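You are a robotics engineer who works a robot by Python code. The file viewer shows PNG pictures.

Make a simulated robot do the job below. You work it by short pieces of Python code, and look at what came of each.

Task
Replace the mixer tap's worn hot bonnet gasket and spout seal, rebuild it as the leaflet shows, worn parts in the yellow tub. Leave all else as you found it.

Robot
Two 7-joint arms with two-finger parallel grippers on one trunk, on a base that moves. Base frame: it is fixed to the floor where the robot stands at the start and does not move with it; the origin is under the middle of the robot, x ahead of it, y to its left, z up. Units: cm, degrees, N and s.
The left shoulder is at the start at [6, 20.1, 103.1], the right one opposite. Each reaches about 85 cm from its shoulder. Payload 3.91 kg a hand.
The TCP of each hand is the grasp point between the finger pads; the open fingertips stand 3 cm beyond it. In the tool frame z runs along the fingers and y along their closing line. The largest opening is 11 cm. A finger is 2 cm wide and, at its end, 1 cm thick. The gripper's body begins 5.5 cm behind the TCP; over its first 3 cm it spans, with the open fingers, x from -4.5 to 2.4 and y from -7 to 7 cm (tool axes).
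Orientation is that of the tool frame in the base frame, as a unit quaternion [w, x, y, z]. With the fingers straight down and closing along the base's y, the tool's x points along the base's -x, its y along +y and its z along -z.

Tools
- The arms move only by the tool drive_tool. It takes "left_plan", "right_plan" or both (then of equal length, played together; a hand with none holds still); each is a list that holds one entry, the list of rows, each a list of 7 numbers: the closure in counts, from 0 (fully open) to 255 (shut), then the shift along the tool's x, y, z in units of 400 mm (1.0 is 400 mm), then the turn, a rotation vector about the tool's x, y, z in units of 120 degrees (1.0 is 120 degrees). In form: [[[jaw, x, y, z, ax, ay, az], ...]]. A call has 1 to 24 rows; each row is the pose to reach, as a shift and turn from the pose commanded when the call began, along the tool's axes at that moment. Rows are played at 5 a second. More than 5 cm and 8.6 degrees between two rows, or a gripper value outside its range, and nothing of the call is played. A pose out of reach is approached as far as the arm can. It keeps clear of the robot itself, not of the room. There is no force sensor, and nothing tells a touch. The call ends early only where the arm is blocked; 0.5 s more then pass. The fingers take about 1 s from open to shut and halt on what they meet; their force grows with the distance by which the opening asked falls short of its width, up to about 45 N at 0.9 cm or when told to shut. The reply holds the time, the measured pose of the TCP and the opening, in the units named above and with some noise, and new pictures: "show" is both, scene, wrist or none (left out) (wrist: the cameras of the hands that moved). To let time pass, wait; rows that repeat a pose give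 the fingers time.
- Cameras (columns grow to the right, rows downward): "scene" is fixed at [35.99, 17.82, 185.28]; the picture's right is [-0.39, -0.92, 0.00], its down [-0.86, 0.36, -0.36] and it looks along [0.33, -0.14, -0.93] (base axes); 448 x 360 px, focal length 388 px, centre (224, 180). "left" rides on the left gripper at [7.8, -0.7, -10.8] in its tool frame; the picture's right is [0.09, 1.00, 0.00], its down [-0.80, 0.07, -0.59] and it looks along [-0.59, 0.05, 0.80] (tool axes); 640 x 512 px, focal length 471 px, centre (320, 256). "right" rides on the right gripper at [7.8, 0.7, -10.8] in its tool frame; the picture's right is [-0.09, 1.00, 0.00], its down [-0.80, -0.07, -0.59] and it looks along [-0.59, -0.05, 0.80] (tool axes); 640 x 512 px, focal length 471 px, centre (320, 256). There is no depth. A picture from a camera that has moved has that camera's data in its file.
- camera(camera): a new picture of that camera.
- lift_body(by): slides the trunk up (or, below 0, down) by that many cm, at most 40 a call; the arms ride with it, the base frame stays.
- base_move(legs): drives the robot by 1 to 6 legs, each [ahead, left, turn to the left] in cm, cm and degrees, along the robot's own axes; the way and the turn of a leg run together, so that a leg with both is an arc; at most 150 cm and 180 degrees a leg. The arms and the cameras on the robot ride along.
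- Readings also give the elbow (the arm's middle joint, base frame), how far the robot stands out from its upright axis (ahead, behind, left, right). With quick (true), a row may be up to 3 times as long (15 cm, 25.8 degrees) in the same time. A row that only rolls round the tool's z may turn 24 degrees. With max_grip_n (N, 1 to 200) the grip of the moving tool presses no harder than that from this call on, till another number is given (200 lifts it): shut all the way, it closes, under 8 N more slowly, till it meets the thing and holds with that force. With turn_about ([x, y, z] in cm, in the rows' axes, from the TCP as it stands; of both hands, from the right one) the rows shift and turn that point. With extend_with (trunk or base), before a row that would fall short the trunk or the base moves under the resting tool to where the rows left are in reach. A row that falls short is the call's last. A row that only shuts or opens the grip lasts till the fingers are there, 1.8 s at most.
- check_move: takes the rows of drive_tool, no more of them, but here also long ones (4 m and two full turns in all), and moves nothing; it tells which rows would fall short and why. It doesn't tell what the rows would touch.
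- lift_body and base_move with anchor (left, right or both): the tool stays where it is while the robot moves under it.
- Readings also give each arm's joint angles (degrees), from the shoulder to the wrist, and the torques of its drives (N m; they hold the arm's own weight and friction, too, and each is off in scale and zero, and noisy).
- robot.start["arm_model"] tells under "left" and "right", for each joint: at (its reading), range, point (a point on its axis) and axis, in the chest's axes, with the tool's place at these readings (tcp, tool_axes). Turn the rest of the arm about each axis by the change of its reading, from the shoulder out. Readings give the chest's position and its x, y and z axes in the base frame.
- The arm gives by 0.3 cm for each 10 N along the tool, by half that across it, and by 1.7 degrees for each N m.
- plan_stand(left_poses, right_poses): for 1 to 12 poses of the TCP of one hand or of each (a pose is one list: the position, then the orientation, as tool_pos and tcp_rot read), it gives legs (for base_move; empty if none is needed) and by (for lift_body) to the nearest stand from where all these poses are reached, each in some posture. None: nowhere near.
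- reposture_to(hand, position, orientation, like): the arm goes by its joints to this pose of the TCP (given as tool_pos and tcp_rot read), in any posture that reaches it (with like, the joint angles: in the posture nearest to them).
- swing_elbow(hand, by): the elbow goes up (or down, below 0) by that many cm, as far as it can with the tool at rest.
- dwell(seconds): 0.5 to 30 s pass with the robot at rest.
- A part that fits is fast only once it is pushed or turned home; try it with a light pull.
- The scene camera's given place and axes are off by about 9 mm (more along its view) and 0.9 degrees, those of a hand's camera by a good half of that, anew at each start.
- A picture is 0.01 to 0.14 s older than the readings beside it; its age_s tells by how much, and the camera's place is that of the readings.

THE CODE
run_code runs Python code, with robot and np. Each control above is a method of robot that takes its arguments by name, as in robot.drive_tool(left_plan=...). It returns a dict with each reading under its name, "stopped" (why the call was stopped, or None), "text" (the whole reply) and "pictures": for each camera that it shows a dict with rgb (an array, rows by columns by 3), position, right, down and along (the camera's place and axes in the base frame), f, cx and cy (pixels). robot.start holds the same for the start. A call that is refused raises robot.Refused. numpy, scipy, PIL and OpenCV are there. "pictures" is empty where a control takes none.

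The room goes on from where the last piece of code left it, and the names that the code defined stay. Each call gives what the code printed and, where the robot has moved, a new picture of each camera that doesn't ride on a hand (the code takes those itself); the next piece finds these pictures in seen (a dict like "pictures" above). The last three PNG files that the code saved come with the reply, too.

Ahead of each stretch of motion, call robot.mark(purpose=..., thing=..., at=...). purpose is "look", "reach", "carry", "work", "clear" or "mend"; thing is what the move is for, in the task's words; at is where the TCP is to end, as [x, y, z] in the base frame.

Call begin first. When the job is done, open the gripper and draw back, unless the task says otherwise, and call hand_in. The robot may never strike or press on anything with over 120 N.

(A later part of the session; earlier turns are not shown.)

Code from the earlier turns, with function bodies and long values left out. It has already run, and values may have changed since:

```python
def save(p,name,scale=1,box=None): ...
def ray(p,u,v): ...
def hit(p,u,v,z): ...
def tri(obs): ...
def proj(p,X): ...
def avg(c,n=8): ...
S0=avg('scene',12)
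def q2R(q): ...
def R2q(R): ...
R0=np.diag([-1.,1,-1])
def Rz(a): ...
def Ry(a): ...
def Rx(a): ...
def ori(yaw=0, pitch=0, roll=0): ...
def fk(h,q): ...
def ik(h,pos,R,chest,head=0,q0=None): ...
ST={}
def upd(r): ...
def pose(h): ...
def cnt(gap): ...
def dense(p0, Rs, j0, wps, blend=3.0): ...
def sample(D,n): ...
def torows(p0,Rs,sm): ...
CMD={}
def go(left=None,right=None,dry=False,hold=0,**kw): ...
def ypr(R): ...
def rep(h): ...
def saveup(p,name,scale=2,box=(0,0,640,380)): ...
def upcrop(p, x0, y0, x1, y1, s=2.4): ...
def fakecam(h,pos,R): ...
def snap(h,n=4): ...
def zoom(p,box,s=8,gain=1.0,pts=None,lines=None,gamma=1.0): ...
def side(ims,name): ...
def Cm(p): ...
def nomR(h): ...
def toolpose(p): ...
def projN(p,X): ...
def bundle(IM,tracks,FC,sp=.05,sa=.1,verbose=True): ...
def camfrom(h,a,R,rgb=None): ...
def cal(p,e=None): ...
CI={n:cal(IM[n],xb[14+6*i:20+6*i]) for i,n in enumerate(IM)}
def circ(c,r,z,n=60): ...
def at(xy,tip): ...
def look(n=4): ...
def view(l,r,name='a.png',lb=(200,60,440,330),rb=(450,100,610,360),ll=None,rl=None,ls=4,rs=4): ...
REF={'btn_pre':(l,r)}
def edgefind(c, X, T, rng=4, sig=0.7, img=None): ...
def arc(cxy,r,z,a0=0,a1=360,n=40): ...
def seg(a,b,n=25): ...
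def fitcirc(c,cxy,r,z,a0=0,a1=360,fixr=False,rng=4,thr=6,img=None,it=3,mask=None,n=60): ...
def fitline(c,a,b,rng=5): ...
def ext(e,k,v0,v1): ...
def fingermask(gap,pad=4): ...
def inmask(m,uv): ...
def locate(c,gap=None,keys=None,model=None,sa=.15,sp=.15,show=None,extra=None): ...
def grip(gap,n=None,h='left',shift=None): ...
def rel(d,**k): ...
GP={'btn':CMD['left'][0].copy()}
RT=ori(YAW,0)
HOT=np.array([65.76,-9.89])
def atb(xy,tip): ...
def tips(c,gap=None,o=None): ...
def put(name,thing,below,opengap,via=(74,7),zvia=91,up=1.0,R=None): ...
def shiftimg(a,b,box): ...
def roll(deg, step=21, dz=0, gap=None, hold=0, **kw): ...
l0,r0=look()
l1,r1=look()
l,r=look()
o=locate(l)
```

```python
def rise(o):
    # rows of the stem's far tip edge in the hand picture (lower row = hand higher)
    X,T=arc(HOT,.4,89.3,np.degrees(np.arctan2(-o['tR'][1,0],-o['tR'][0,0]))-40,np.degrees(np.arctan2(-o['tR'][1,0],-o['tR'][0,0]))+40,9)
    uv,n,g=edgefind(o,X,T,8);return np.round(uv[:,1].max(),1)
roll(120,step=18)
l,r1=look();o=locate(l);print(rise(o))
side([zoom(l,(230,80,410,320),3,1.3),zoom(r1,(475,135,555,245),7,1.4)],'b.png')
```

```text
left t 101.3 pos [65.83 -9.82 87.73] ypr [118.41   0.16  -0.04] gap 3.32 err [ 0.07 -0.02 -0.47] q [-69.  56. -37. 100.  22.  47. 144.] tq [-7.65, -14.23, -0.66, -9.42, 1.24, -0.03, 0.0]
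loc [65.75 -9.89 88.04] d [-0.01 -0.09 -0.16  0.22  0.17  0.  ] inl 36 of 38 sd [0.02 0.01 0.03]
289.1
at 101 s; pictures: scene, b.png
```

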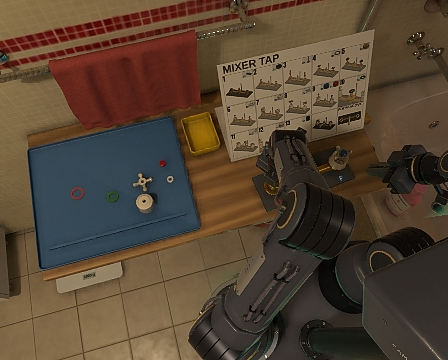

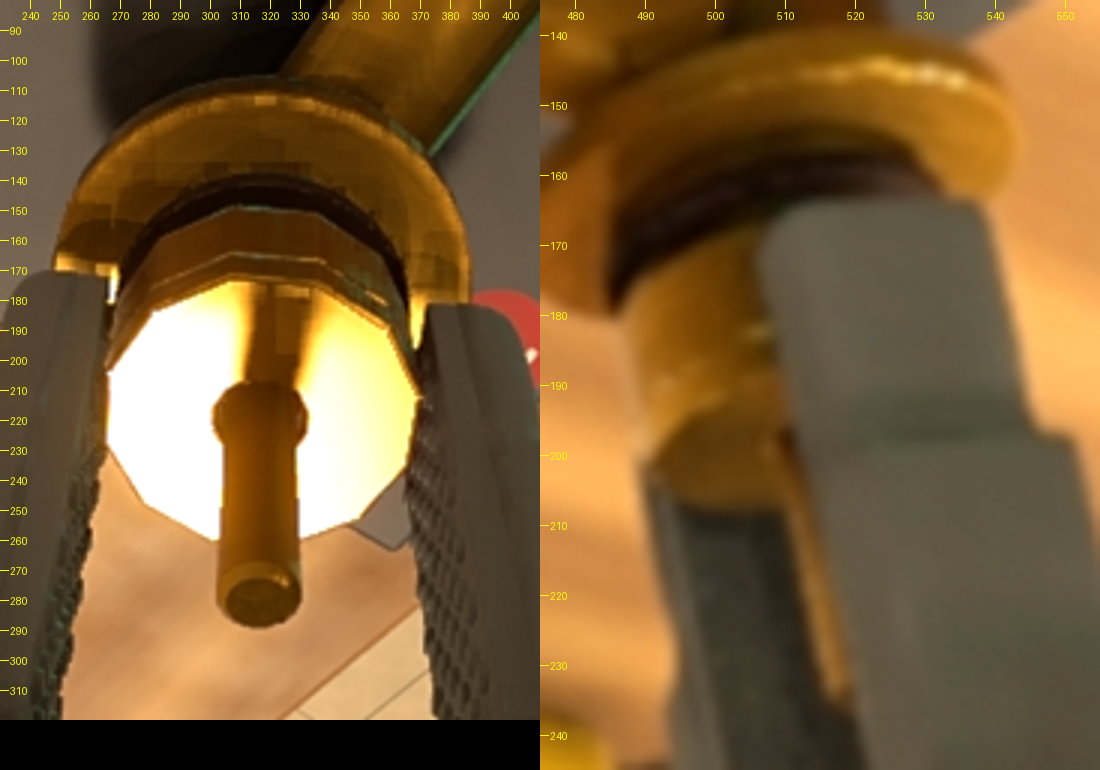

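```python
print(ST['left joints allow a turn about the tool\'s z of'])
print(robot.check_move(left_plan=[[[255,0,0,0,0,0,-x/120] for x in range(10,61,10)]])['text'])
```

```text
[360.0, -60.0]
every row is in reach
at 101 s; pictures: scene
```

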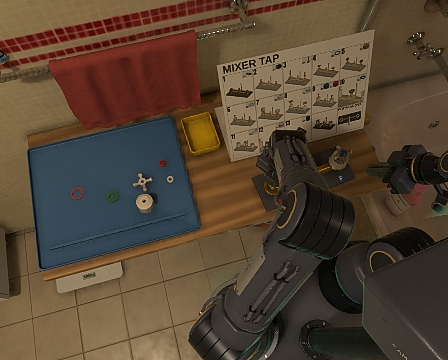

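```python
grip(4.7)
go([dict(p=[65.76,-9.8,88.0],R=Rz(-7)@CMD['left'][1])])
roll(-233)
grip(0,40)
go([rel([0,0,.3],R=Rz(7)@CMD['left'][1])])
l1,r1=look();print(rise(l1))
roll(113,step=18)
l,r=look();o=locate(l);REF['bonnet_t7']=(o,r);print(rise(o))
side([zoom(o,(230,80,410,320),3,1.3),zoom(r1,(475,135,555,245),6,1.4),zoom(r,(475,135,555,245),6,1.4)],'b.png')
```

```text
left t 102.7 pos [65.67 -9.93 88.14] ypr [118.51   0.26   0.02] gap 4.74 err [-0.09 -0.13 -0.06] q [-69.  56. -38. 100.  22.  47. 144.] tq [-3.28, -10.56, -1.6, -4.65, -0.04, 0.07, 0.0]
left t 103.4 pos [65.8  -9.94 87.93] ypr [111.51   0.03  -0.25] gap 4.74 err [ 0.04 -0.14 -0.07] q [-68.  56. -36. 100.  20.  46. 138.] tq [-4.01, -10.31, -1.54, -5.21, -0.04, 0.16, 0.07]
left t 106.1 pos [65.8  -9.91 87.9 ] ypr [-122.      0.16    0.04] gap 4.74 err [ 0.04 -0.11 -0.1 ] q [-27.  51.  20. 100. -39.  52. -49.] tq [-4.59, -11.16, 5.14, -4.99, -0.06, 0.19, -0.01]
left t 107.4 pos [65.89 -9.95 87.8 ] ypr [-121.59   -0.      0.  ] gap 3.34 err [ 0.13 -0.15 -0.2 ] q [-28.  51.  20. 100. -39.  53. -49.] tq [-5.54, -11.41, 6.1, -4.87, 0.06, 0.0, 0.04]
left t 108.0 pos [65.9  -9.95 87.8 ] ypr [-114.5     0.03   -0.16] gap 3.34 err [ 0.14 -0.15 -0.5 ] q [-29.  51.  18. 100. -38.  52. -43.] tq [-6.77, -14.15, 6.55, -6.21, 0.17, -0.03, -0.05]
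288.4
left t 109.9 pos [65.86 -9.88 88.15] ypr [-1.26  0.23  0.23] gap 3.34 err [ 0.1  -0.08 -0.15] q [-49.  49.  -9. 100. -12.  46.  51.] tq [-5.61, -11.25, 3.44, -5.48, 0.55, -0.29, -0.01]
loc [65.8  -9.95 88.55] d [ 0.04 -0.15  0.25  0.13 -0.25  0.07] inl 73 of 93 sd [0.01 0.01 0.01]
277.8
at 110 s; pictures: scene, b.png
```

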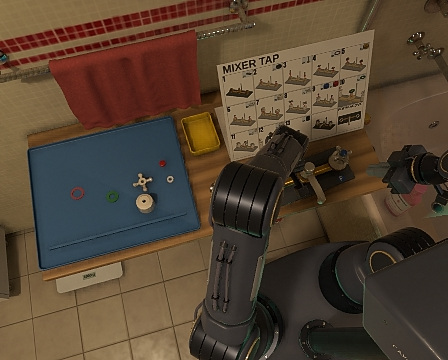

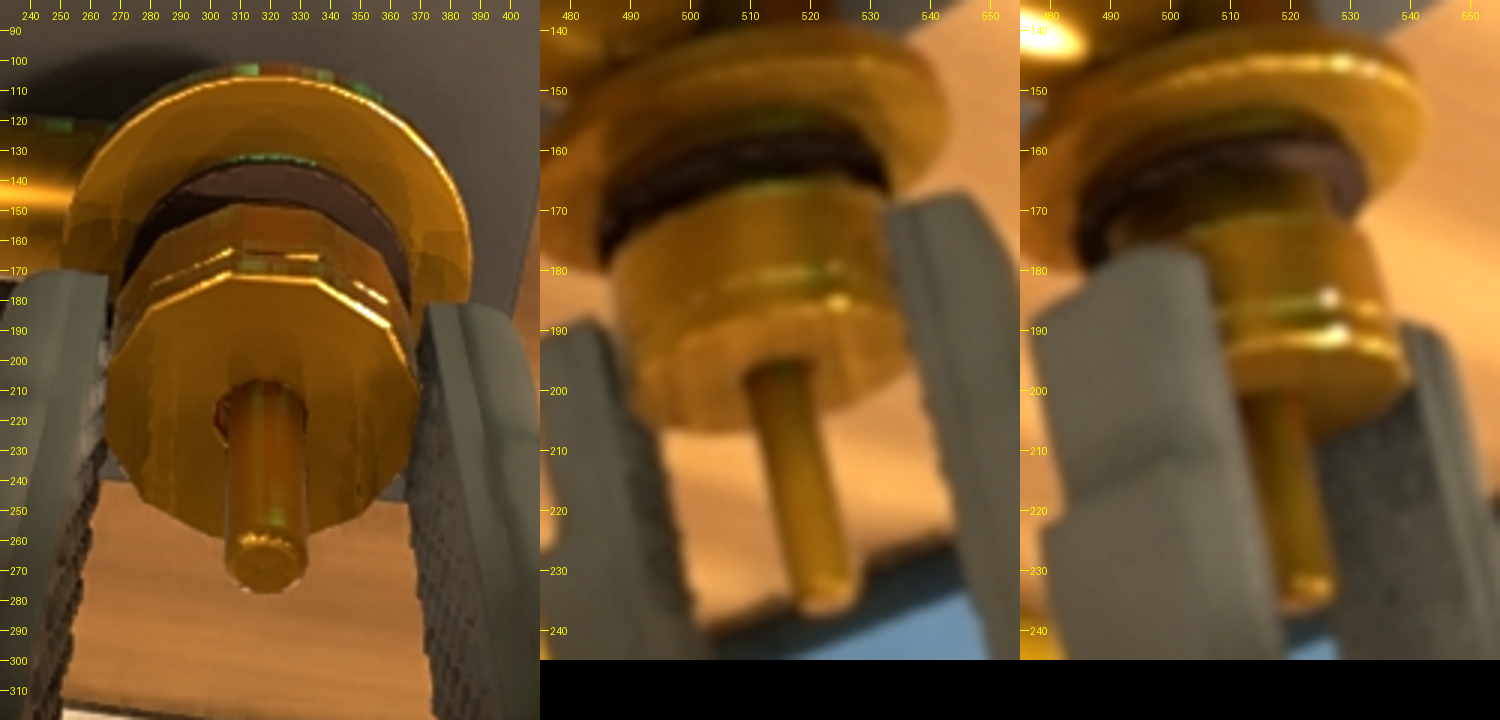

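```python
robot.mark(purpose='carry',thing='hot bonnet',at=list(CMD['left'][0]+[0,0,5.1]))
go([rel([0,.07,.8],v=.5,b=0),rel([0.0,.07,5.1],v=1.1)])
l,r=look();o=locate(l);REF['bonnet_up']=(o,r)
a=o['tp'];cs=[circ(HOT,1.75,83.85),circ(HOT,1.75,84.15),circ(HOT,1.2,85.2,40),circ(a[:2]+[-.03,0],1.68,a[2]-3.45),circ(a[:2]+[-.03,0],1.68,a[2]-3.45+1.7)]
view(o,r,'b.png',lb=(240,55,400,275),rb=(465,130,575,285),ls=5,rs=7,ll=[projN(o,c) for c in cs],rl=[projN(r,c)+[.3,.8] for c in cs])
```

```text
left t 112.2 pos [65.93 -9.77 93.31] ypr [-1.6   0.23  0.12] gap 3.34 err [ 0.17 -0.04 -0.09] q [-50.  43.  -8.  98. -11.  53.  50.] tq [-3.93, -10.02, 1.94, -5.61, -0.09, 0.06, 0.01]
loc [65.71 -9.86 93.46] d [-0.05 -0.13  0.06  0.03 -0.24 -0.2 ] inl 84 of 90 sd [0.02 0.02 0.01]
at 112 s; pictures: scene, b.png
```

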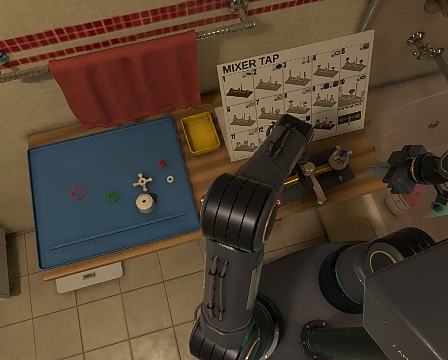

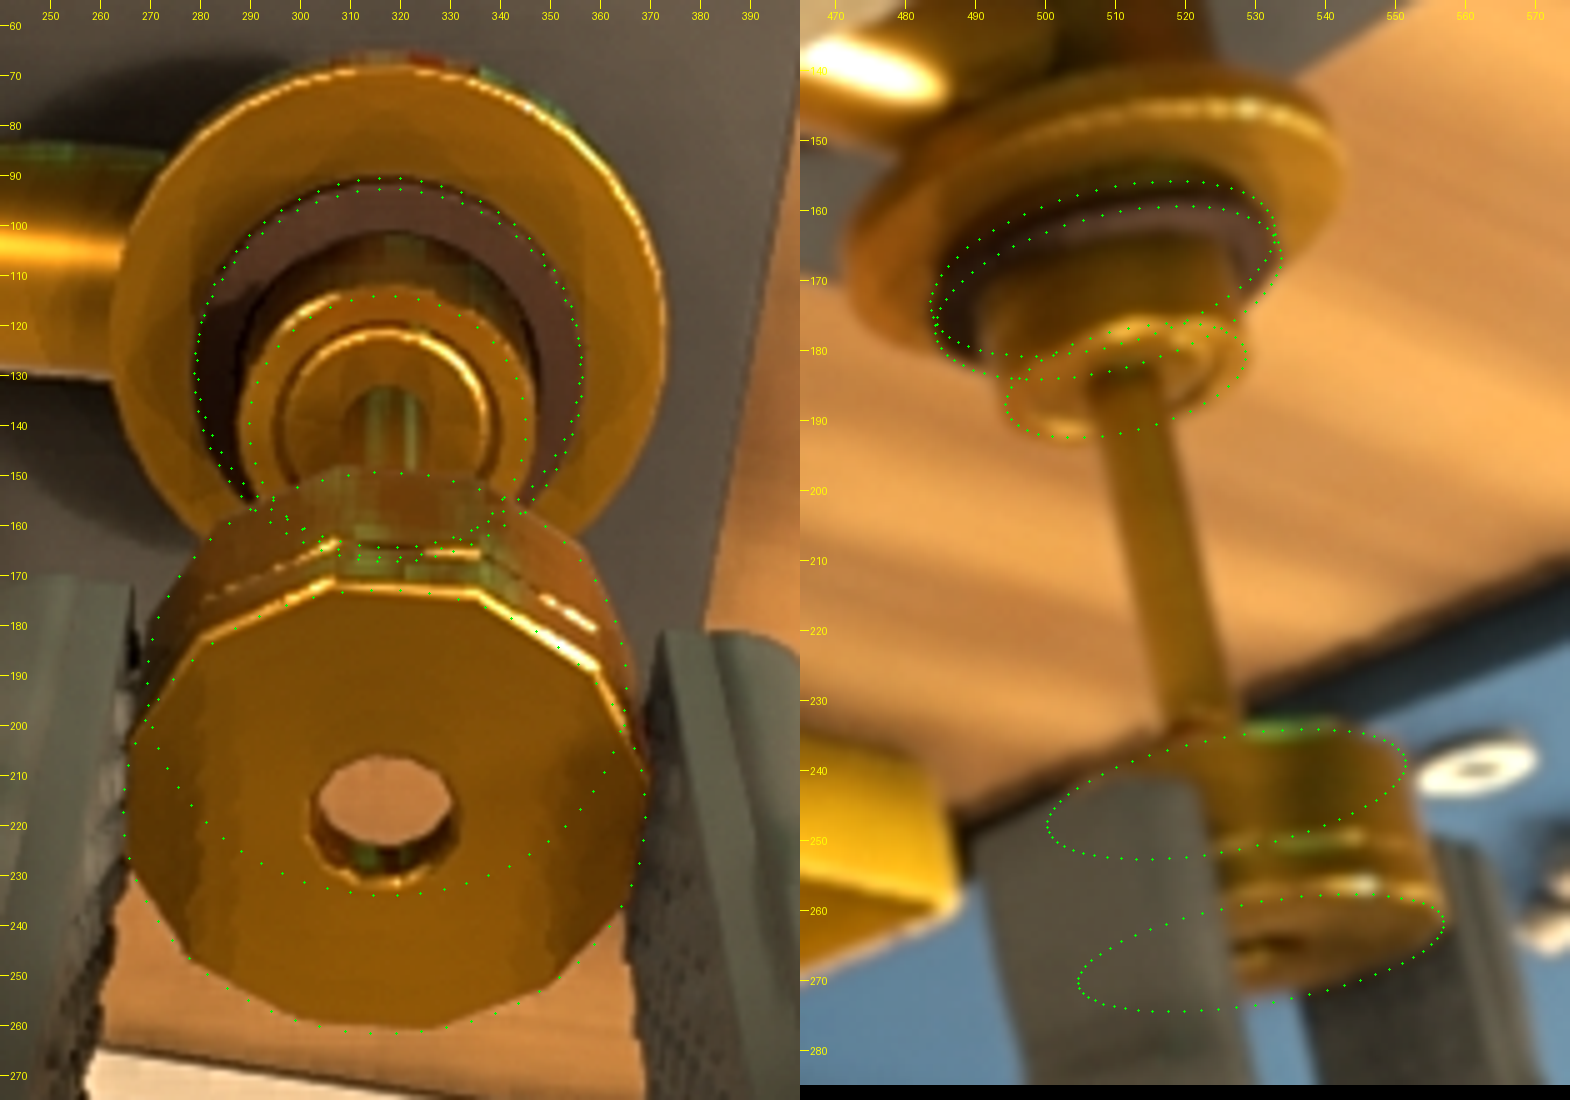

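```python
a,b=put('bonnet','hot bonnet',.5,4.6,zvia=90.5,via=(70,4))
side([zoom(a,(240,130,400,280),5,1.2),zoom(b,(240,130,400,280),5,1.2)],'a.png')
BIAS=np.array([-.03,.15,-.08])
robot.mark(purpose='reach',thing='worn hot bonnet gasket',at=at(HOT,83.7))
go([rel([0,0,4.5],b=2,v=3),dict(p=at((70,4),91.5),gap=5.0,b=7),dict(p=atb(HOT,92.5),b=2),dict(p=atb(HOT,86.5),v=3,b=0),dict(p=atb(HOT,83.8),v=1.4)])
l,r=look();o=locate(l);REF['gask_pre']=(o,r)
print('gasket',fitcirc(o,HOT,1.75,84.15,90,270,rng=3),'boss',fitcirc(o,HOT,1.25,85.2,-100,100,rng=3))
view(o,r,'b.png',lb=(220,110,420,320),rb=(465,130,575,260),ls=5,rs=7,ll=tips(o,o=o),rl=tips(r,o=o))
```

```text
left t 115.5 pos [74.66 16.35 83.  ] ypr [-1.6   0.12 -0.11] gap 3.34 err [ 0.16 -0.15 -0.18] q [-14.  42. -15. 106. -17.  36.  15.] tq [-6.03, -10.65, 1.65, -3.87, -0.02, 0.12, 0.08]
left t 116.3 pos [74.66 16.36 83.04] ypr [-1.6   0.   -0.11] gap 4.65 err [ 0.16 -0.14 -0.14] q [-14.  42. -15. 106. -17.  36.  15.] tq [-5.66, -10.53, 2.14, -4.0, -0.03, 0.18, 0.01]
left t 119.3 pos [ 65.71 -10.03  86.56] ypr [-1.6 -0.   0. ] gap 5.04 err [-0.02 -0.29 -0.16] q [-48.  51.  -8. 101. -12.  43.  51.] tq [-4.36, -11.68, 1.43, -4.43, -0.09, 0.07, 0.0]
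loc [ 65.67 -10.02  86.75] d [-0.06 -0.28  0.03  0.11 -0.01  0.15] inl 77 of 86 sd [0.01 0.01 0.01]
gasket (array([65.71, -9.87,  1.76]), 0.33, 60) boss (array([65.75, -9.87,  1.3 ]), 0.28, 45)
at 119 s; pictures: scene, a.png, b.png
```

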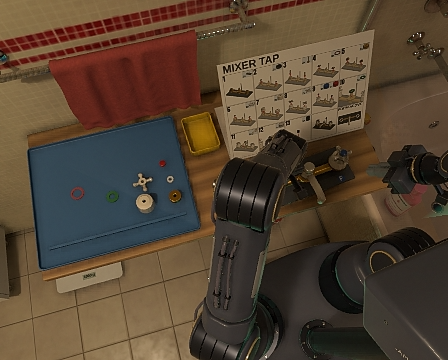

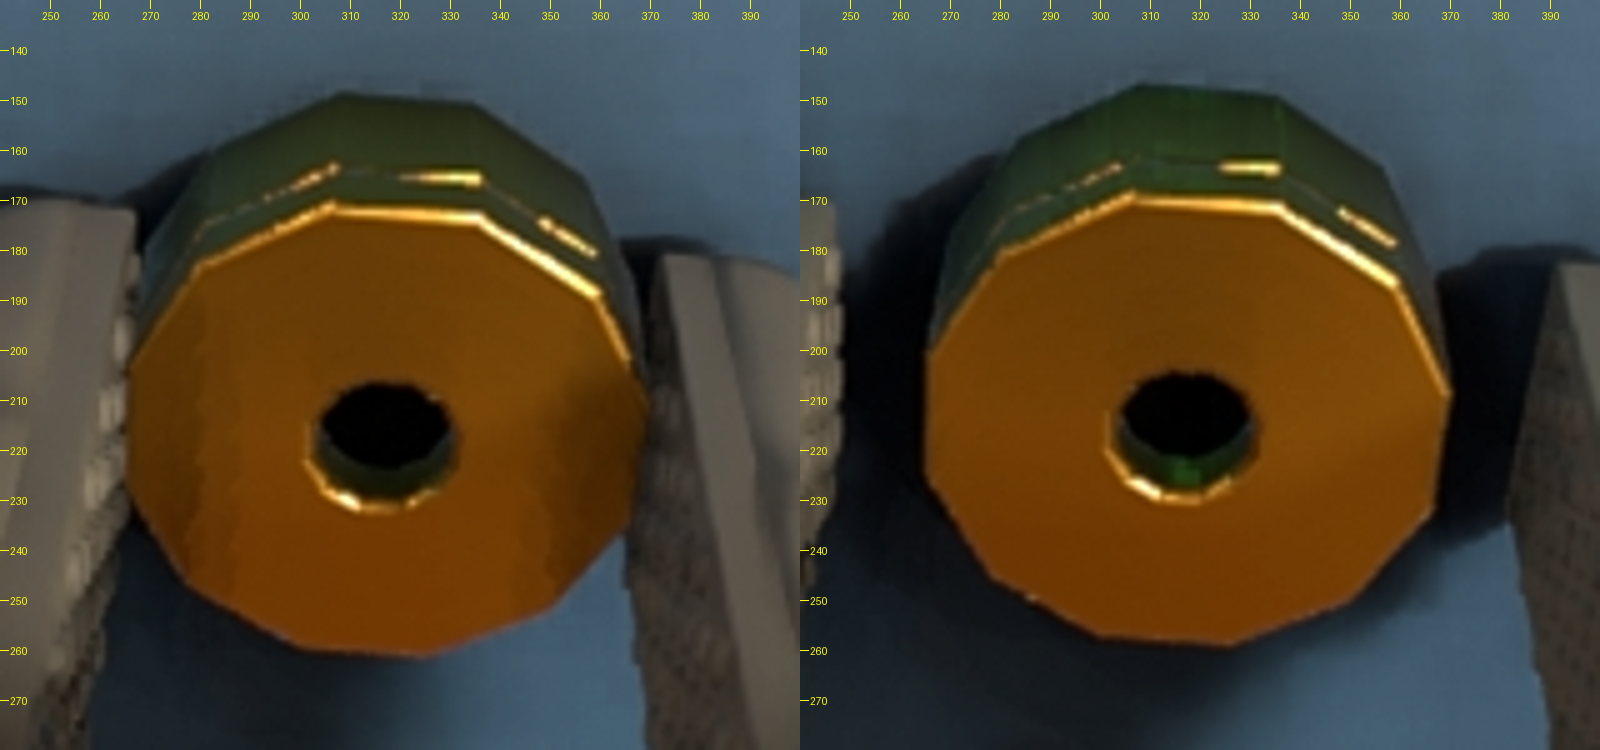

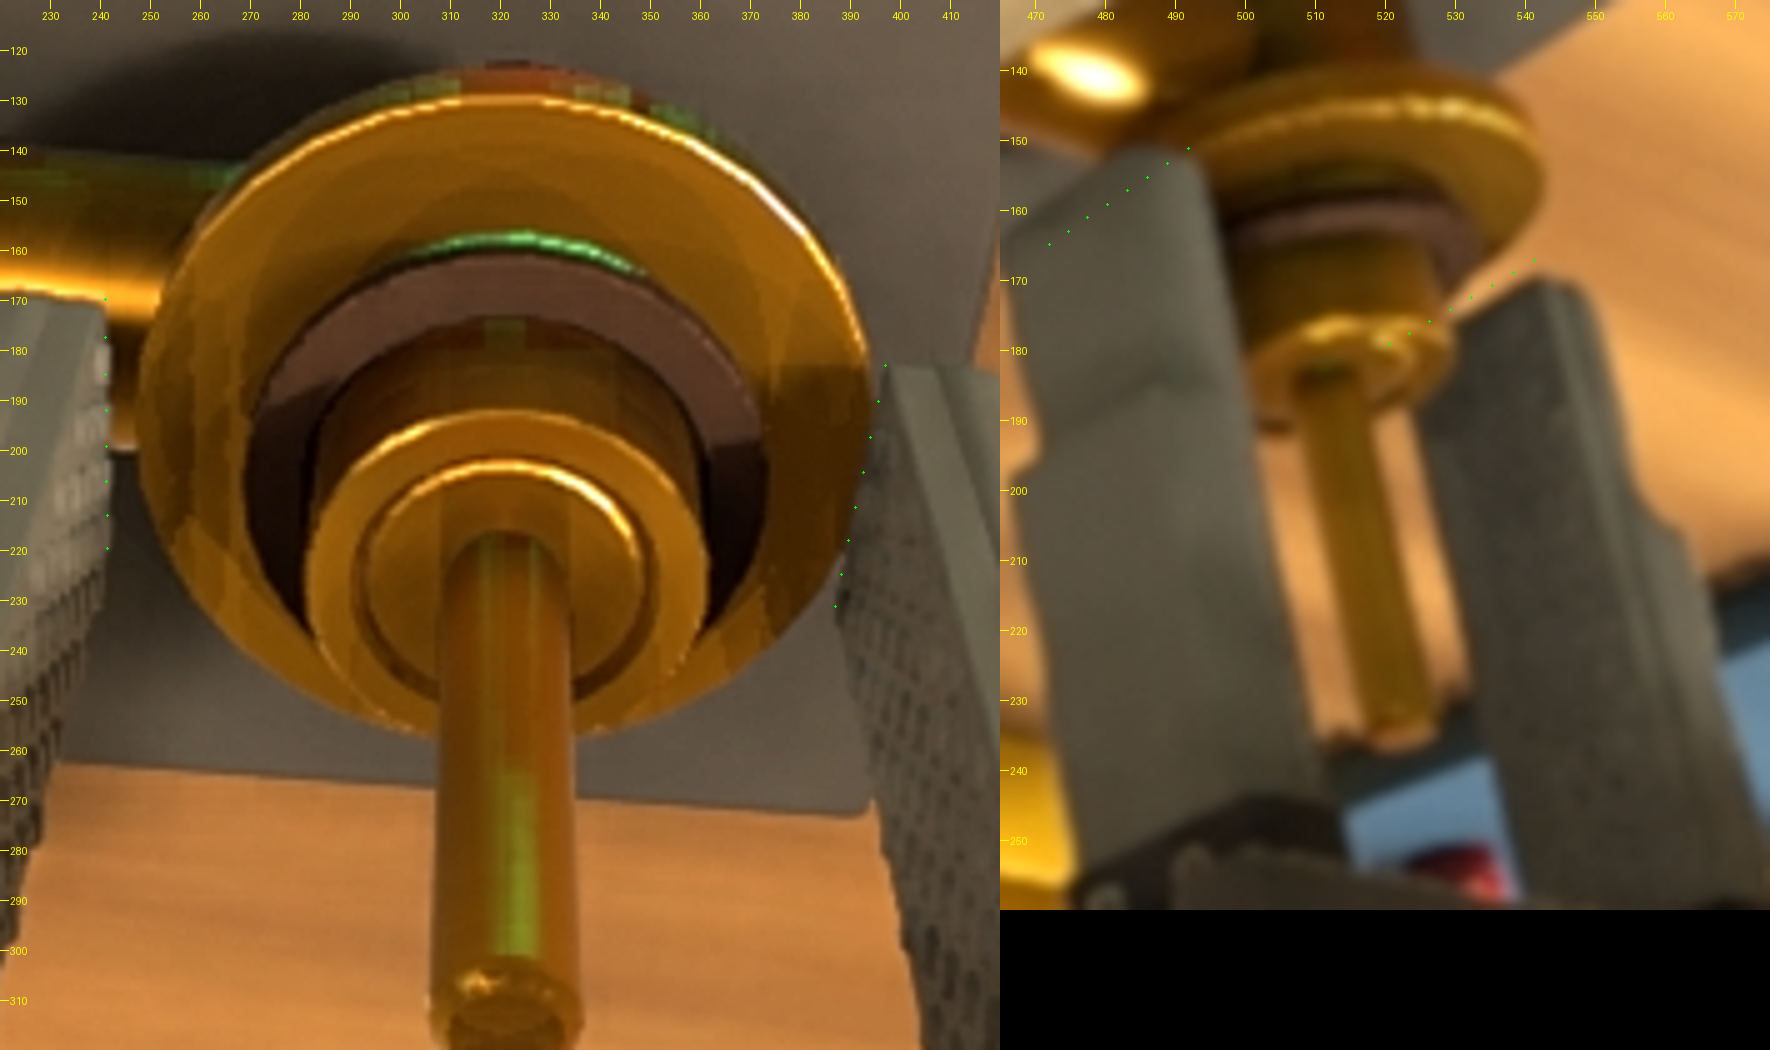

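```python
grip(0,14,shift=[.05,.13,-.12])
l,r=look();o=locate(l);REF['gask_g']=(o,r);GP['gask']=CMD['left'][0].copy()
view(o,r,'a.png',lb=(240,110,400,290),rb=(465,130,575,260),ls=5,rs=6)
robot.mark(purpose='work',thing='worn hot bonnet gasket',at=list(CMD['left'][0]+[0,0,6.5]))
go([rel([0,0,1.8],v=.45)])
l,r=look();o=locate(l);REF['gask_up1']=(o,r);view(o,r,'b.png',lb=(240,90,400,290),rb=(465,130,575,260),ls=5,rs=6)
```

```text
left t 121.0 pos [65.82 -9.98 86.6 ] ypr [-1.72  0.   -0.11] gap 3.52 err [ 0.04 -0.37  0.  ] q [-48.  51.  -8. 101. -12.  43.  50.] tq [-4.51, -11.42, 1.69, -4.74, -0.11, 0.2, 0.05]
loc [65.69 -9.89 86.75] d [-0.09 -0.28  0.15  0.05 -0.06  0.12] inl 81 of 87 sd [0.01 0.01 0.01]
left t 123.1 pos [65.87 -9.79 88.17] ypr [-1.6   0.   -0.11] gap 3.52 err [ 0.09 -0.18 -0.23] q [-48.  49.  -8. 100. -12.  45.  50.] tq [-3.93, -10.38, 2.2, -5.09, -0.06, 0.08, -0.04]
loc [65.79 -9.8  88.43] d [ 0.01 -0.19  0.03  0.24 -0.2  -0.15] inl 80 of 96 sd [0.01 0.01 0.01]
at 123 s; pictures: scene, a.png, b.png
```

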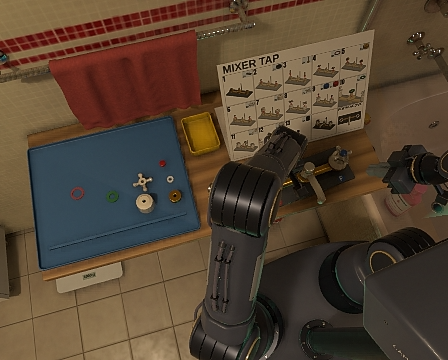

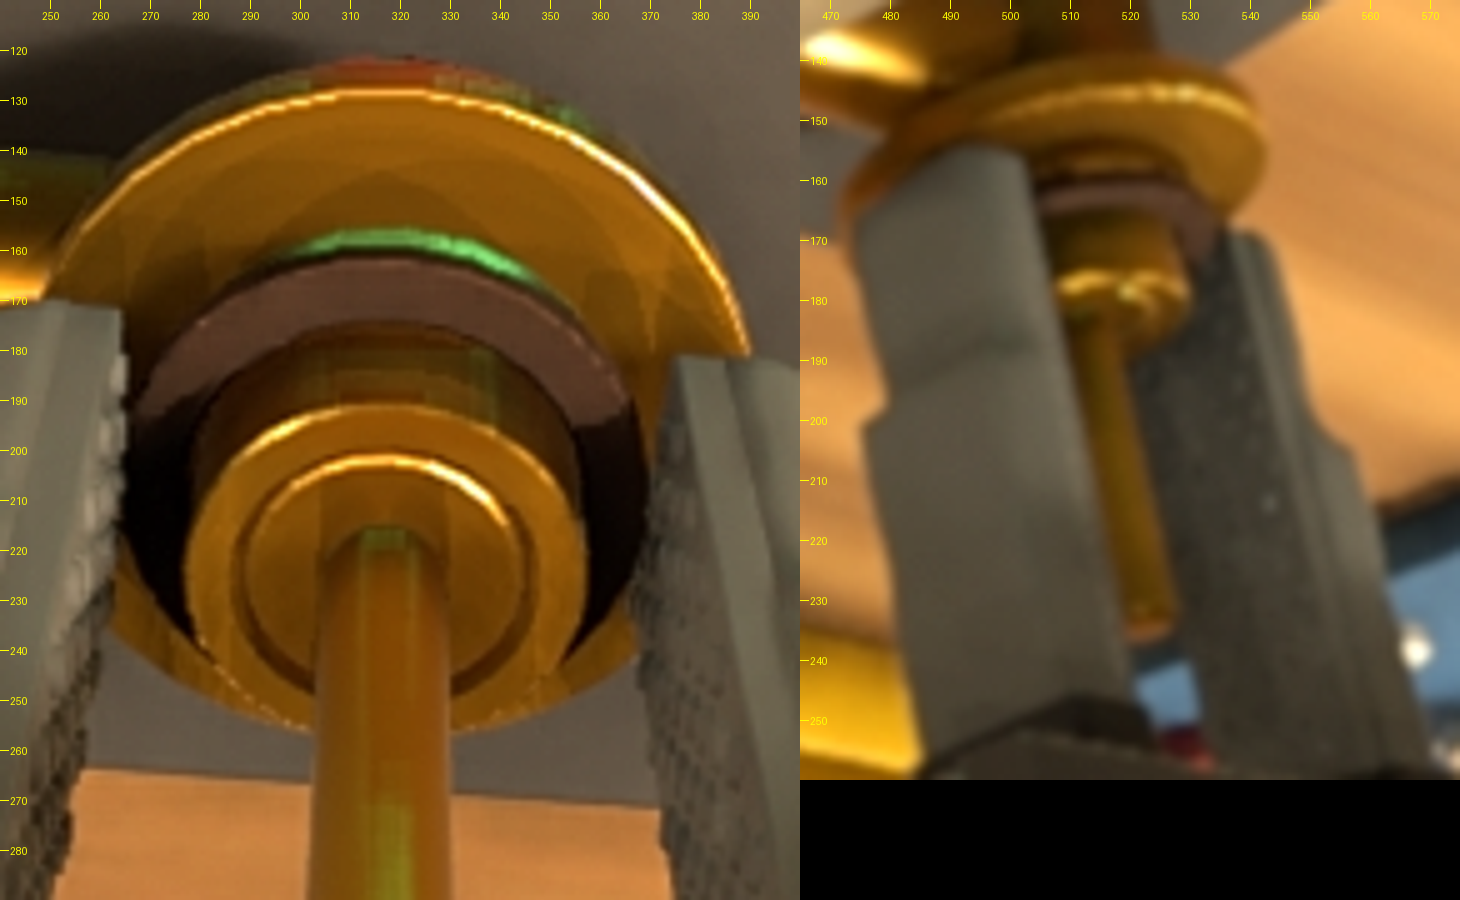

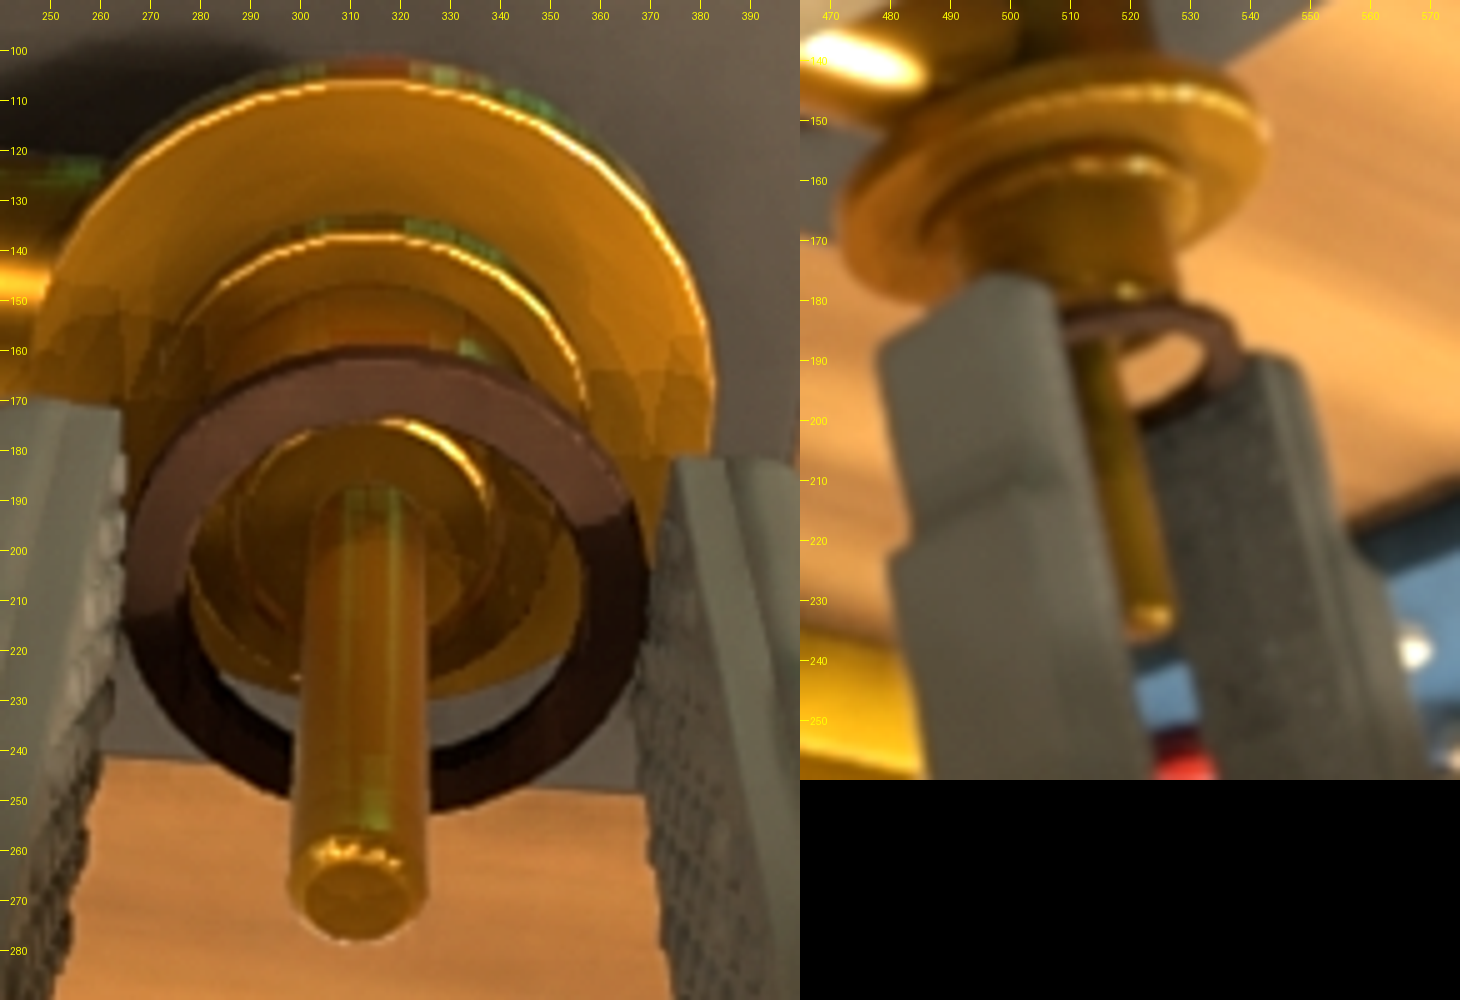

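```python
cS=[hit(S0,u/3,v/3,82.3) for u,v in((541,353),(633,335),(665,443),(578,467))]
print(cS,np.mean(cS,0))
print('scene bias: leaflet corner',hit(S0,694/3,486/3,80.3),'green',hit(S0,337/3,590/3,79.9),'button',hit(S0,162.5,163.5,80.5))
c=CI['L2'];print([hit(c,640-u/2.4,380-v/2.4,82.3) for u,v in((152,727),(398,740),(280,520))])
TUB=np.array([89.7,2.3]);RTUB=ori(-97,12)
def tipat(xy,z,R): return list(np.r_[xy,z]-3*R[:,2])
wt=[rel([0,0,5.6],v=2,b=.8),dict(p=at((73,3),92),R=ori(-40,4),b=7),dict(p=tipat(TUB+[0,1.5],89,RTUB),R=RTUB,b=3),dict(p=tipat(TUB+[0,.3],84.5,RTUB),v=2.5)]
SM=go(wt,dry=True)
```

```text
[array([96.24,  6.86, 82.3 ]), array([94.58, -2.49, 82.3 ]), array([82.11, -0.81, 82.3 ]), array([83.  ,  7.97, 82.3 ])] [88.98  2.88 82.3 ]
scene bias: leaflet corner [77.58 -2.   80.3 ] green [80.98 33.59 79.9 ] button [84.9  16.89 80.5 ]
[array([84.25,  6.88, 82.3 ]), array([83.66, -1.87, 82.3 ]), array([95.97,  6.39, 82.3 ])]
rows 18
every row is in reach
at 123 s; pictures: scene
```

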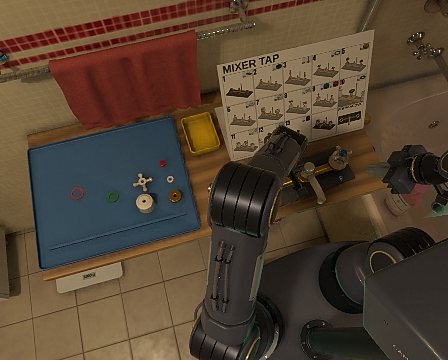

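```python
robot.mark(purpose='carry',thing='worn hot bonnet gasket to the yellow tub',at=tipat(TUB,80.5,RTUB))
go(wt);print(ST['left_elbow'])
l,r=look();REF['tub']=(l,r)
cs=[circ(TUB,1.75,79.8)]
side([zoom(l,(0,0,640,380),2,1.4,lines=[projN(l,c) for c in cs]),zoom(r,(400,200,640,380),2,1.2)],'a.png')
```

```text
left t 127.9 pos [89.78  2.99 87.31] ypr [-96.86  12.19   0.08] gap 3.52 err [ 0.   -0.23 -0.12] q [ -4.  62.  15.  60. -23.  64. -73.] tq [-7.65, -16.04, 5.1, -5.37, 0.21, -0.04, 0.06]
[64.72, 21.51, 119.17]
at 128 s; pictures: scene, a.png
```

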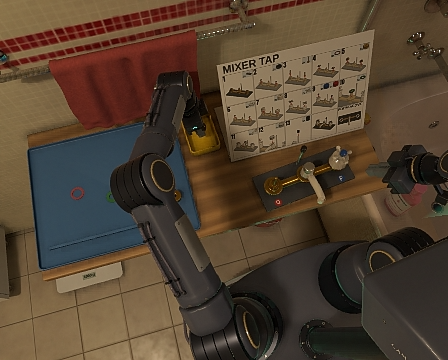

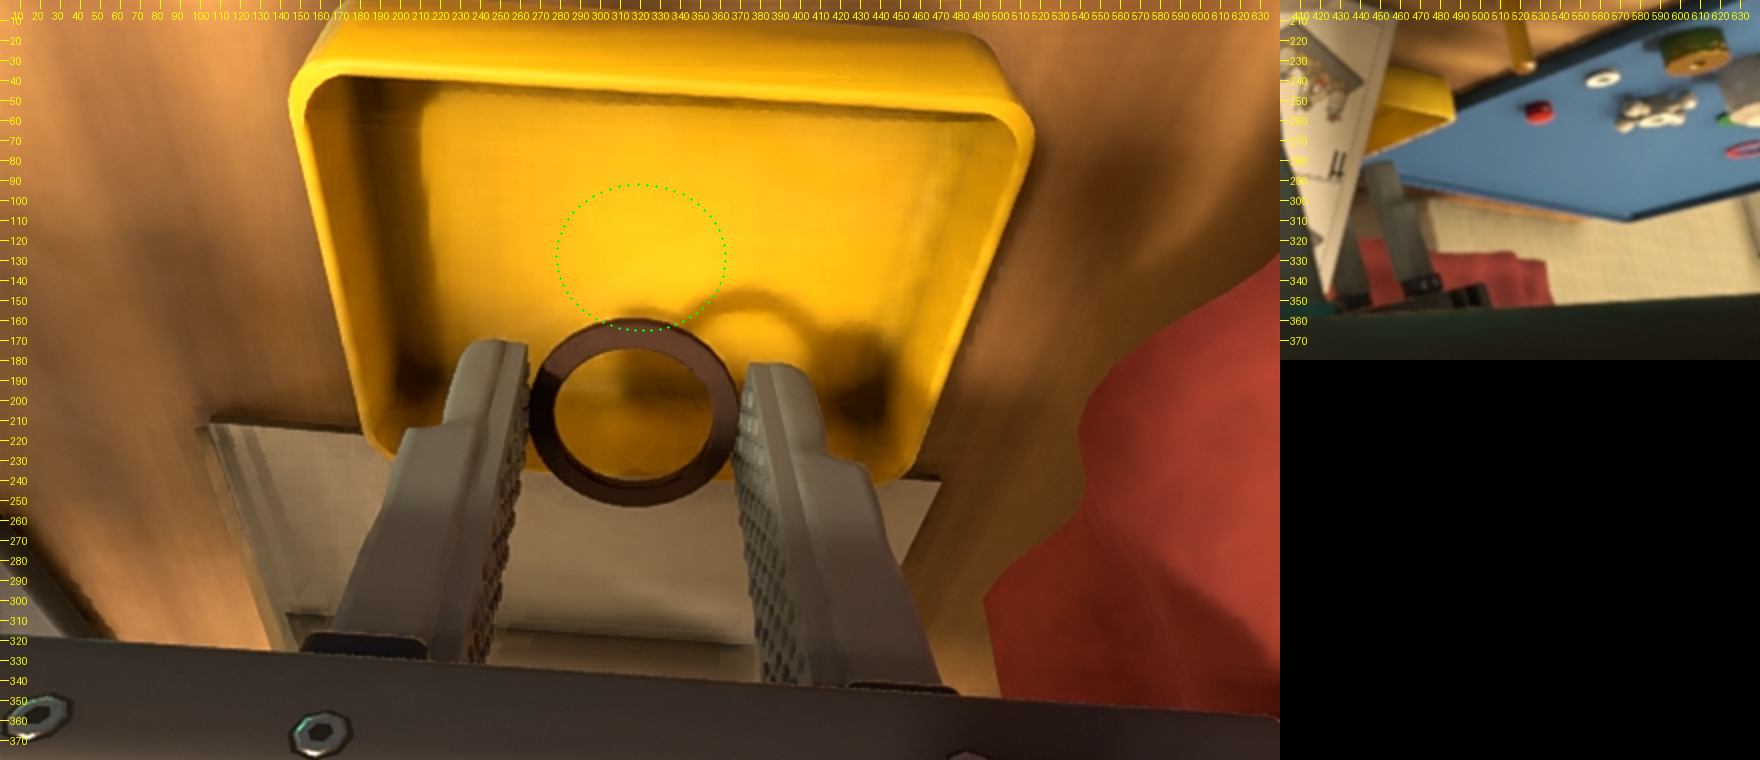

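```python
go([dict(p=tipat(TUB+[-.8,.3],80.6,RTUB),v=1.8)])
robot.mark(purpose='clear',thing='worn hot bonnet gasket',at=list(CMD['left'][0]))
grip(4.5)
l1,r=look()
RED=np.array([86.5,41.6])
robot.mark(purpose='reach',thing='new hot bonnet gasket',at=at(RED,79.8))
go([rel([0,1.0,7],b=2.5,v=3),dict(p=at((87,24),89),R=ori(-40,4),gap=5.2,b=8),dict(p=at(RED-[.2,-.15],86),R=RT,b=3),dict(p=at(RED-[.2,-.15],81.6),v=2)])
l,r=look();REF['red_hov']=(l,r);print(l['meas'][0])
side([zoom(l1,(200,120,440,300),3,1.2),zoom(l,(200,100,440,300),4,1.2)],'a.png')
```

```text
left t 129.0 pos [88.95  2.94 83.28] ypr [-96.86  12.19   0.08] gap 3.52 err [-0.03 -0.28 -0.25] q [ -3.  64.  14.  64. -24.  58. -73.] tq [-7.45, -15.35, 5.07, -4.88, 0.16, 0.03, -0.02]
left t 129.8 pos [88.94  2.93 83.33] ypr [-97.11  12.2    0.11] gap 4.53 err [-0.04 -0.29 -0.2 ] q [ -3.  64.  14.  64. -24.  59. -73.] tq [-7.86, -15.37, 5.21, -5.25, 0.25, 0.07, -0.03]
left t 134.1 pos [86.65 41.49 84.44] ypr [-1.49  0.12 -0.23] gap 5.71 err [ 0.35 -0.26 -0.16] q [ 18.  52. -10.  59. -11.  61. -20.] tq [-7.45, -14.67, 1.74, -6.48, -0.03, 0.22, 0.0]
[86.73 41.65 84.42]
at 134 s; pictures: scene, a.png
```

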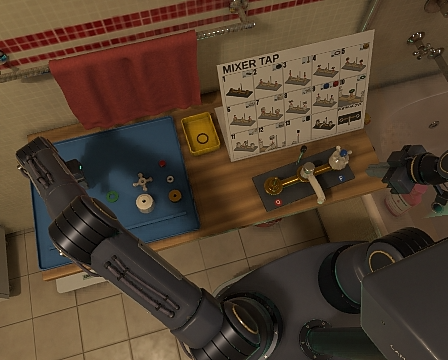

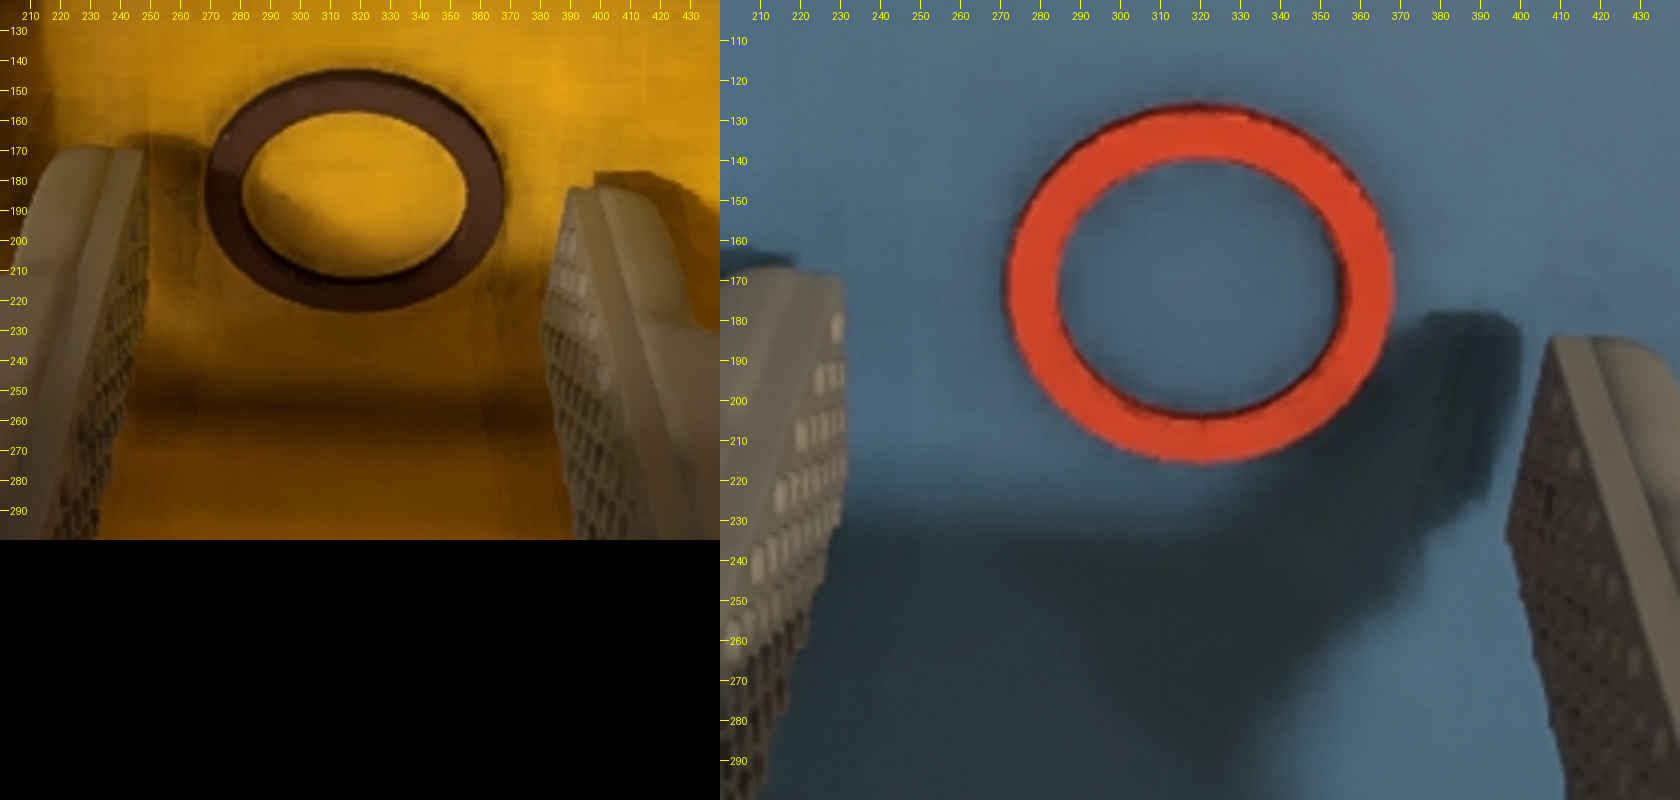

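```python
def toolcam(c): return camfrom('left',np.array([0,0,3.]),R0,c['rgb'])   # frame: fingertip centre at origin, x ahead, y left, z up
def redness(c):
    a=c['rgb'].astype(np.float32);return a[...,0]
t=toolcam(l)
for z in(-1.2,-1.5,-1.8):
    c0=hit(t,320,171,z)
    print(z,'outer',fitcirc(t,c0[:2],1.78,z,0,360,rng=6,img=redness(t)),'inner',fitcirc(t,c0[:2],1.35,z,0,360,rng=6,img=redness(t)))
t2=toolcam(REF['gask_up1'][0]);c0=hit(t2,317,206,.3)
print('old held, outer far',fitcirc(t2,c0[:2],1.78,.3,-70,70,rng=4),'inner near',fitcirc(t2,c0[:2],1.35,.3,100,260,rng=4))
t3=toolcam(REF['tub'][0]);print('old at tub',fitcirc(t3,c0[:2],1.78,.3,-70,70,rng=4),fitcirc(t3,c0[:2],1.35,.3,90,270,rng=4))
c1=CI['L1'];print('L1',[fitcirc(c1,RED,1.78,z,0,360,rng=4,img=redness(c1)) for z in(79.7,79.9)])
```

```text
-1.2 outer (array([-0.44,  0.06,  1.73]), 0.09, 60) inner (array([-0.47,  0.06,  1.3 ]), 0.14, 60)
-1.5 outer (array([-0.29,  0.07,  1.76]), 0.09, 60) inner (array([-0.32,  0.08,  1.32]), 0.14, 60)
-1.8 outer (array([-0.14,  0.09,  1.79]), 0.09, 60) inner (array([-0.17,  0.09,  1.35]), 0.14, 60)
old held, outer far (array([0.17, 0.02, 1.8 ]), 0.08, 52) inner near (array([0.21, 0.04, 1.39]), 0.38, 58)
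old at tub (array([0.17, 0.02, 1.8 ]), 0.08, 60) (array([ 0.16, -0.04,  1.33]), 0.37, 60)
L1 [(array([86.57, 41.62,  1.8 ]), 0.06, 60), (array([86.43, 41.54,  1.79]), 0.06, 60)]
at 134 s; pictures: none, as the robot has not moved
```

```python
go([rel([-.1,.1,-2.03],v=.8,gap=4.7)])
l,r=look();t=toolcam(l);print(l['meas'][0])
for z in(.1,.2,.3):
    c0=hit(t,318,203,z);print(z,'outer',fitcirc(t,c0[:2],1.8,z,0,360,rng=6,img=redness(t)))
zoom(l,(210,130,430,280),6,1.2).save('a.png')
```

```text
left t 135.3 pos [86.46 41.76 82.35] ypr [-1.49  0.   -0.23] gap 4.76 err [ 0.26 -0.09 -0.22] q [ 19.  54. -10.  60. -11.  59. -20.] tq [-7.36, -14.37, 1.58, -5.51, 0.02, 0.08, 0.04]
[86.36 41.73 82.44]
0.1 outer (array([ 0.1 , -0.02,  1.81]), 0.16, 60)
0.2 outer (array([ 0.04, -0.02,  1.79]), 0.16, 60)
0.3 outer (array([-0.02, -0.03,  1.78]), 0.16, 60)
at 135 s; pictures: scene, a.png
```

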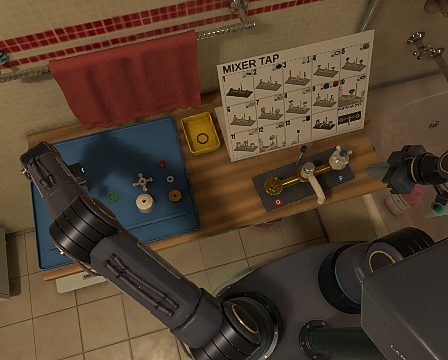

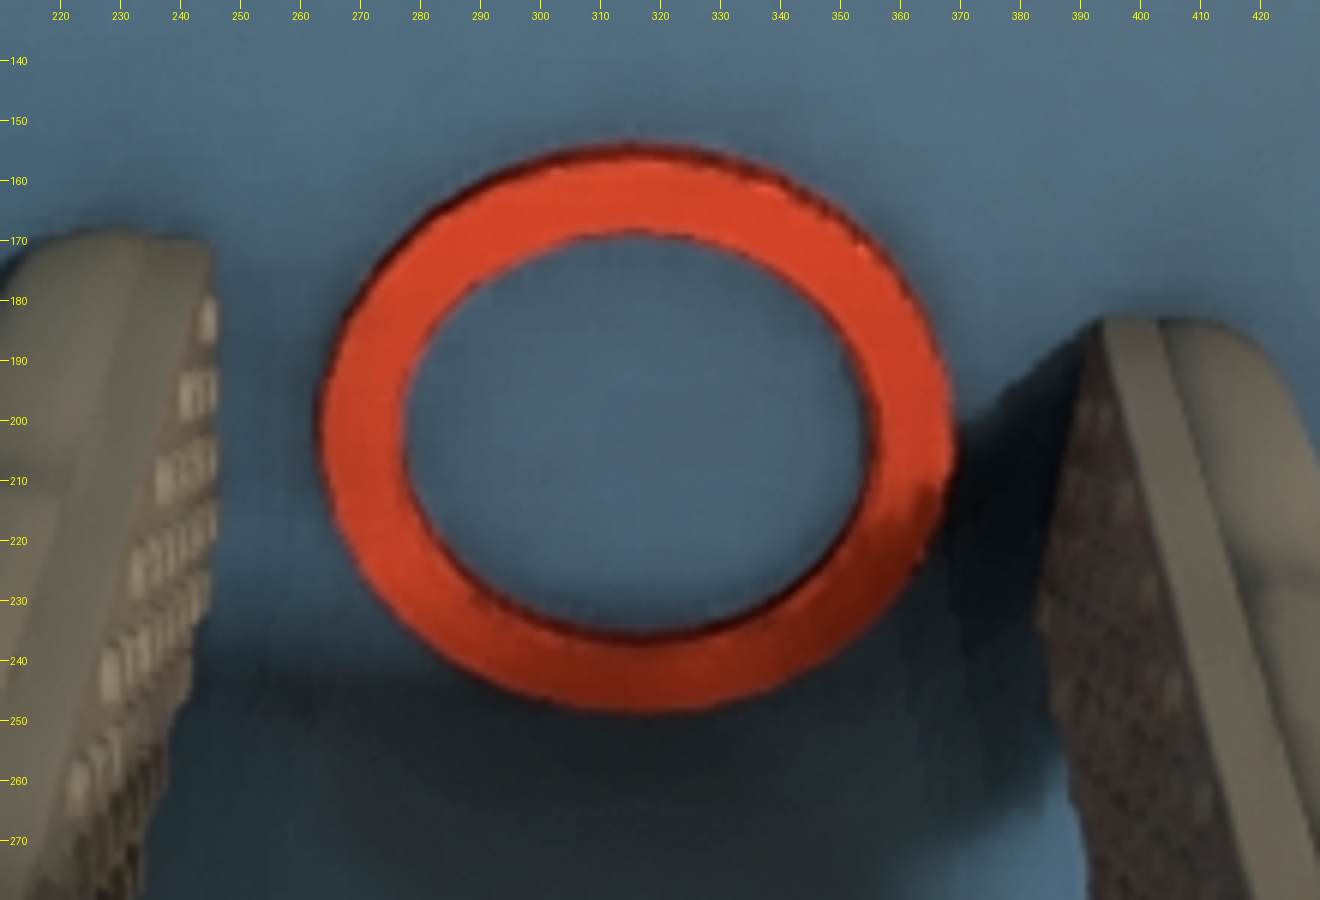

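```python
grip(0,14,shift=[.02,0,-.06])
robot.mark(purpose='carry',thing='new hot bonnet gasket',at=at(HOT,83.85))
la,_=look()
go([rel([-.3,-.6,3],v=1.5)])
l,r=look();t=toolcam(l)
for z in(.1,.2,.3):
    c0=hit(t,318,203,z);print(z,'outer',fitcirc(t,c0[:2],1.8,z,0,360,rng=6,img=redness(t)))
side([zoom(la,(240,140,400,270),5,1.2),zoom(l,(240,140,400,270),5,1.2)],'a.png')
```

```text
left t 136.8 pos [86.46 41.63 82.43] ypr [-1.72  0.11  0.  ] gap 3.45 err [ 0.24 -0.22 -0.08] q [ 19.  54. -10.  60. -12.  59. -20.] tq [-5.82, -13.07, 1.51, -5.12, -0.1, 0.04, -0.02]
left t 138.0 pos [86.18 41.07 85.22] ypr [-1.6  -0.11 -0.12] gap 3.46 err [ 0.26 -0.18 -0.29] q [ 17.  50. -10.  61. -12.  61. -20.] tq [-6.96, -14.85, 2.12, -6.37, 0.01, 0.22, -0.02]
0.1 outer (array([0.07, 0.03, 1.83]), 0.32, 55)
0.2 outer (array([0.02, 0.02, 1.81]), 0.32, 55)
0.3 outer (array([-0.04,  0.02,  1.8 ]), 0.32, 55)
at 138 s; pictures: scene, a.png
```

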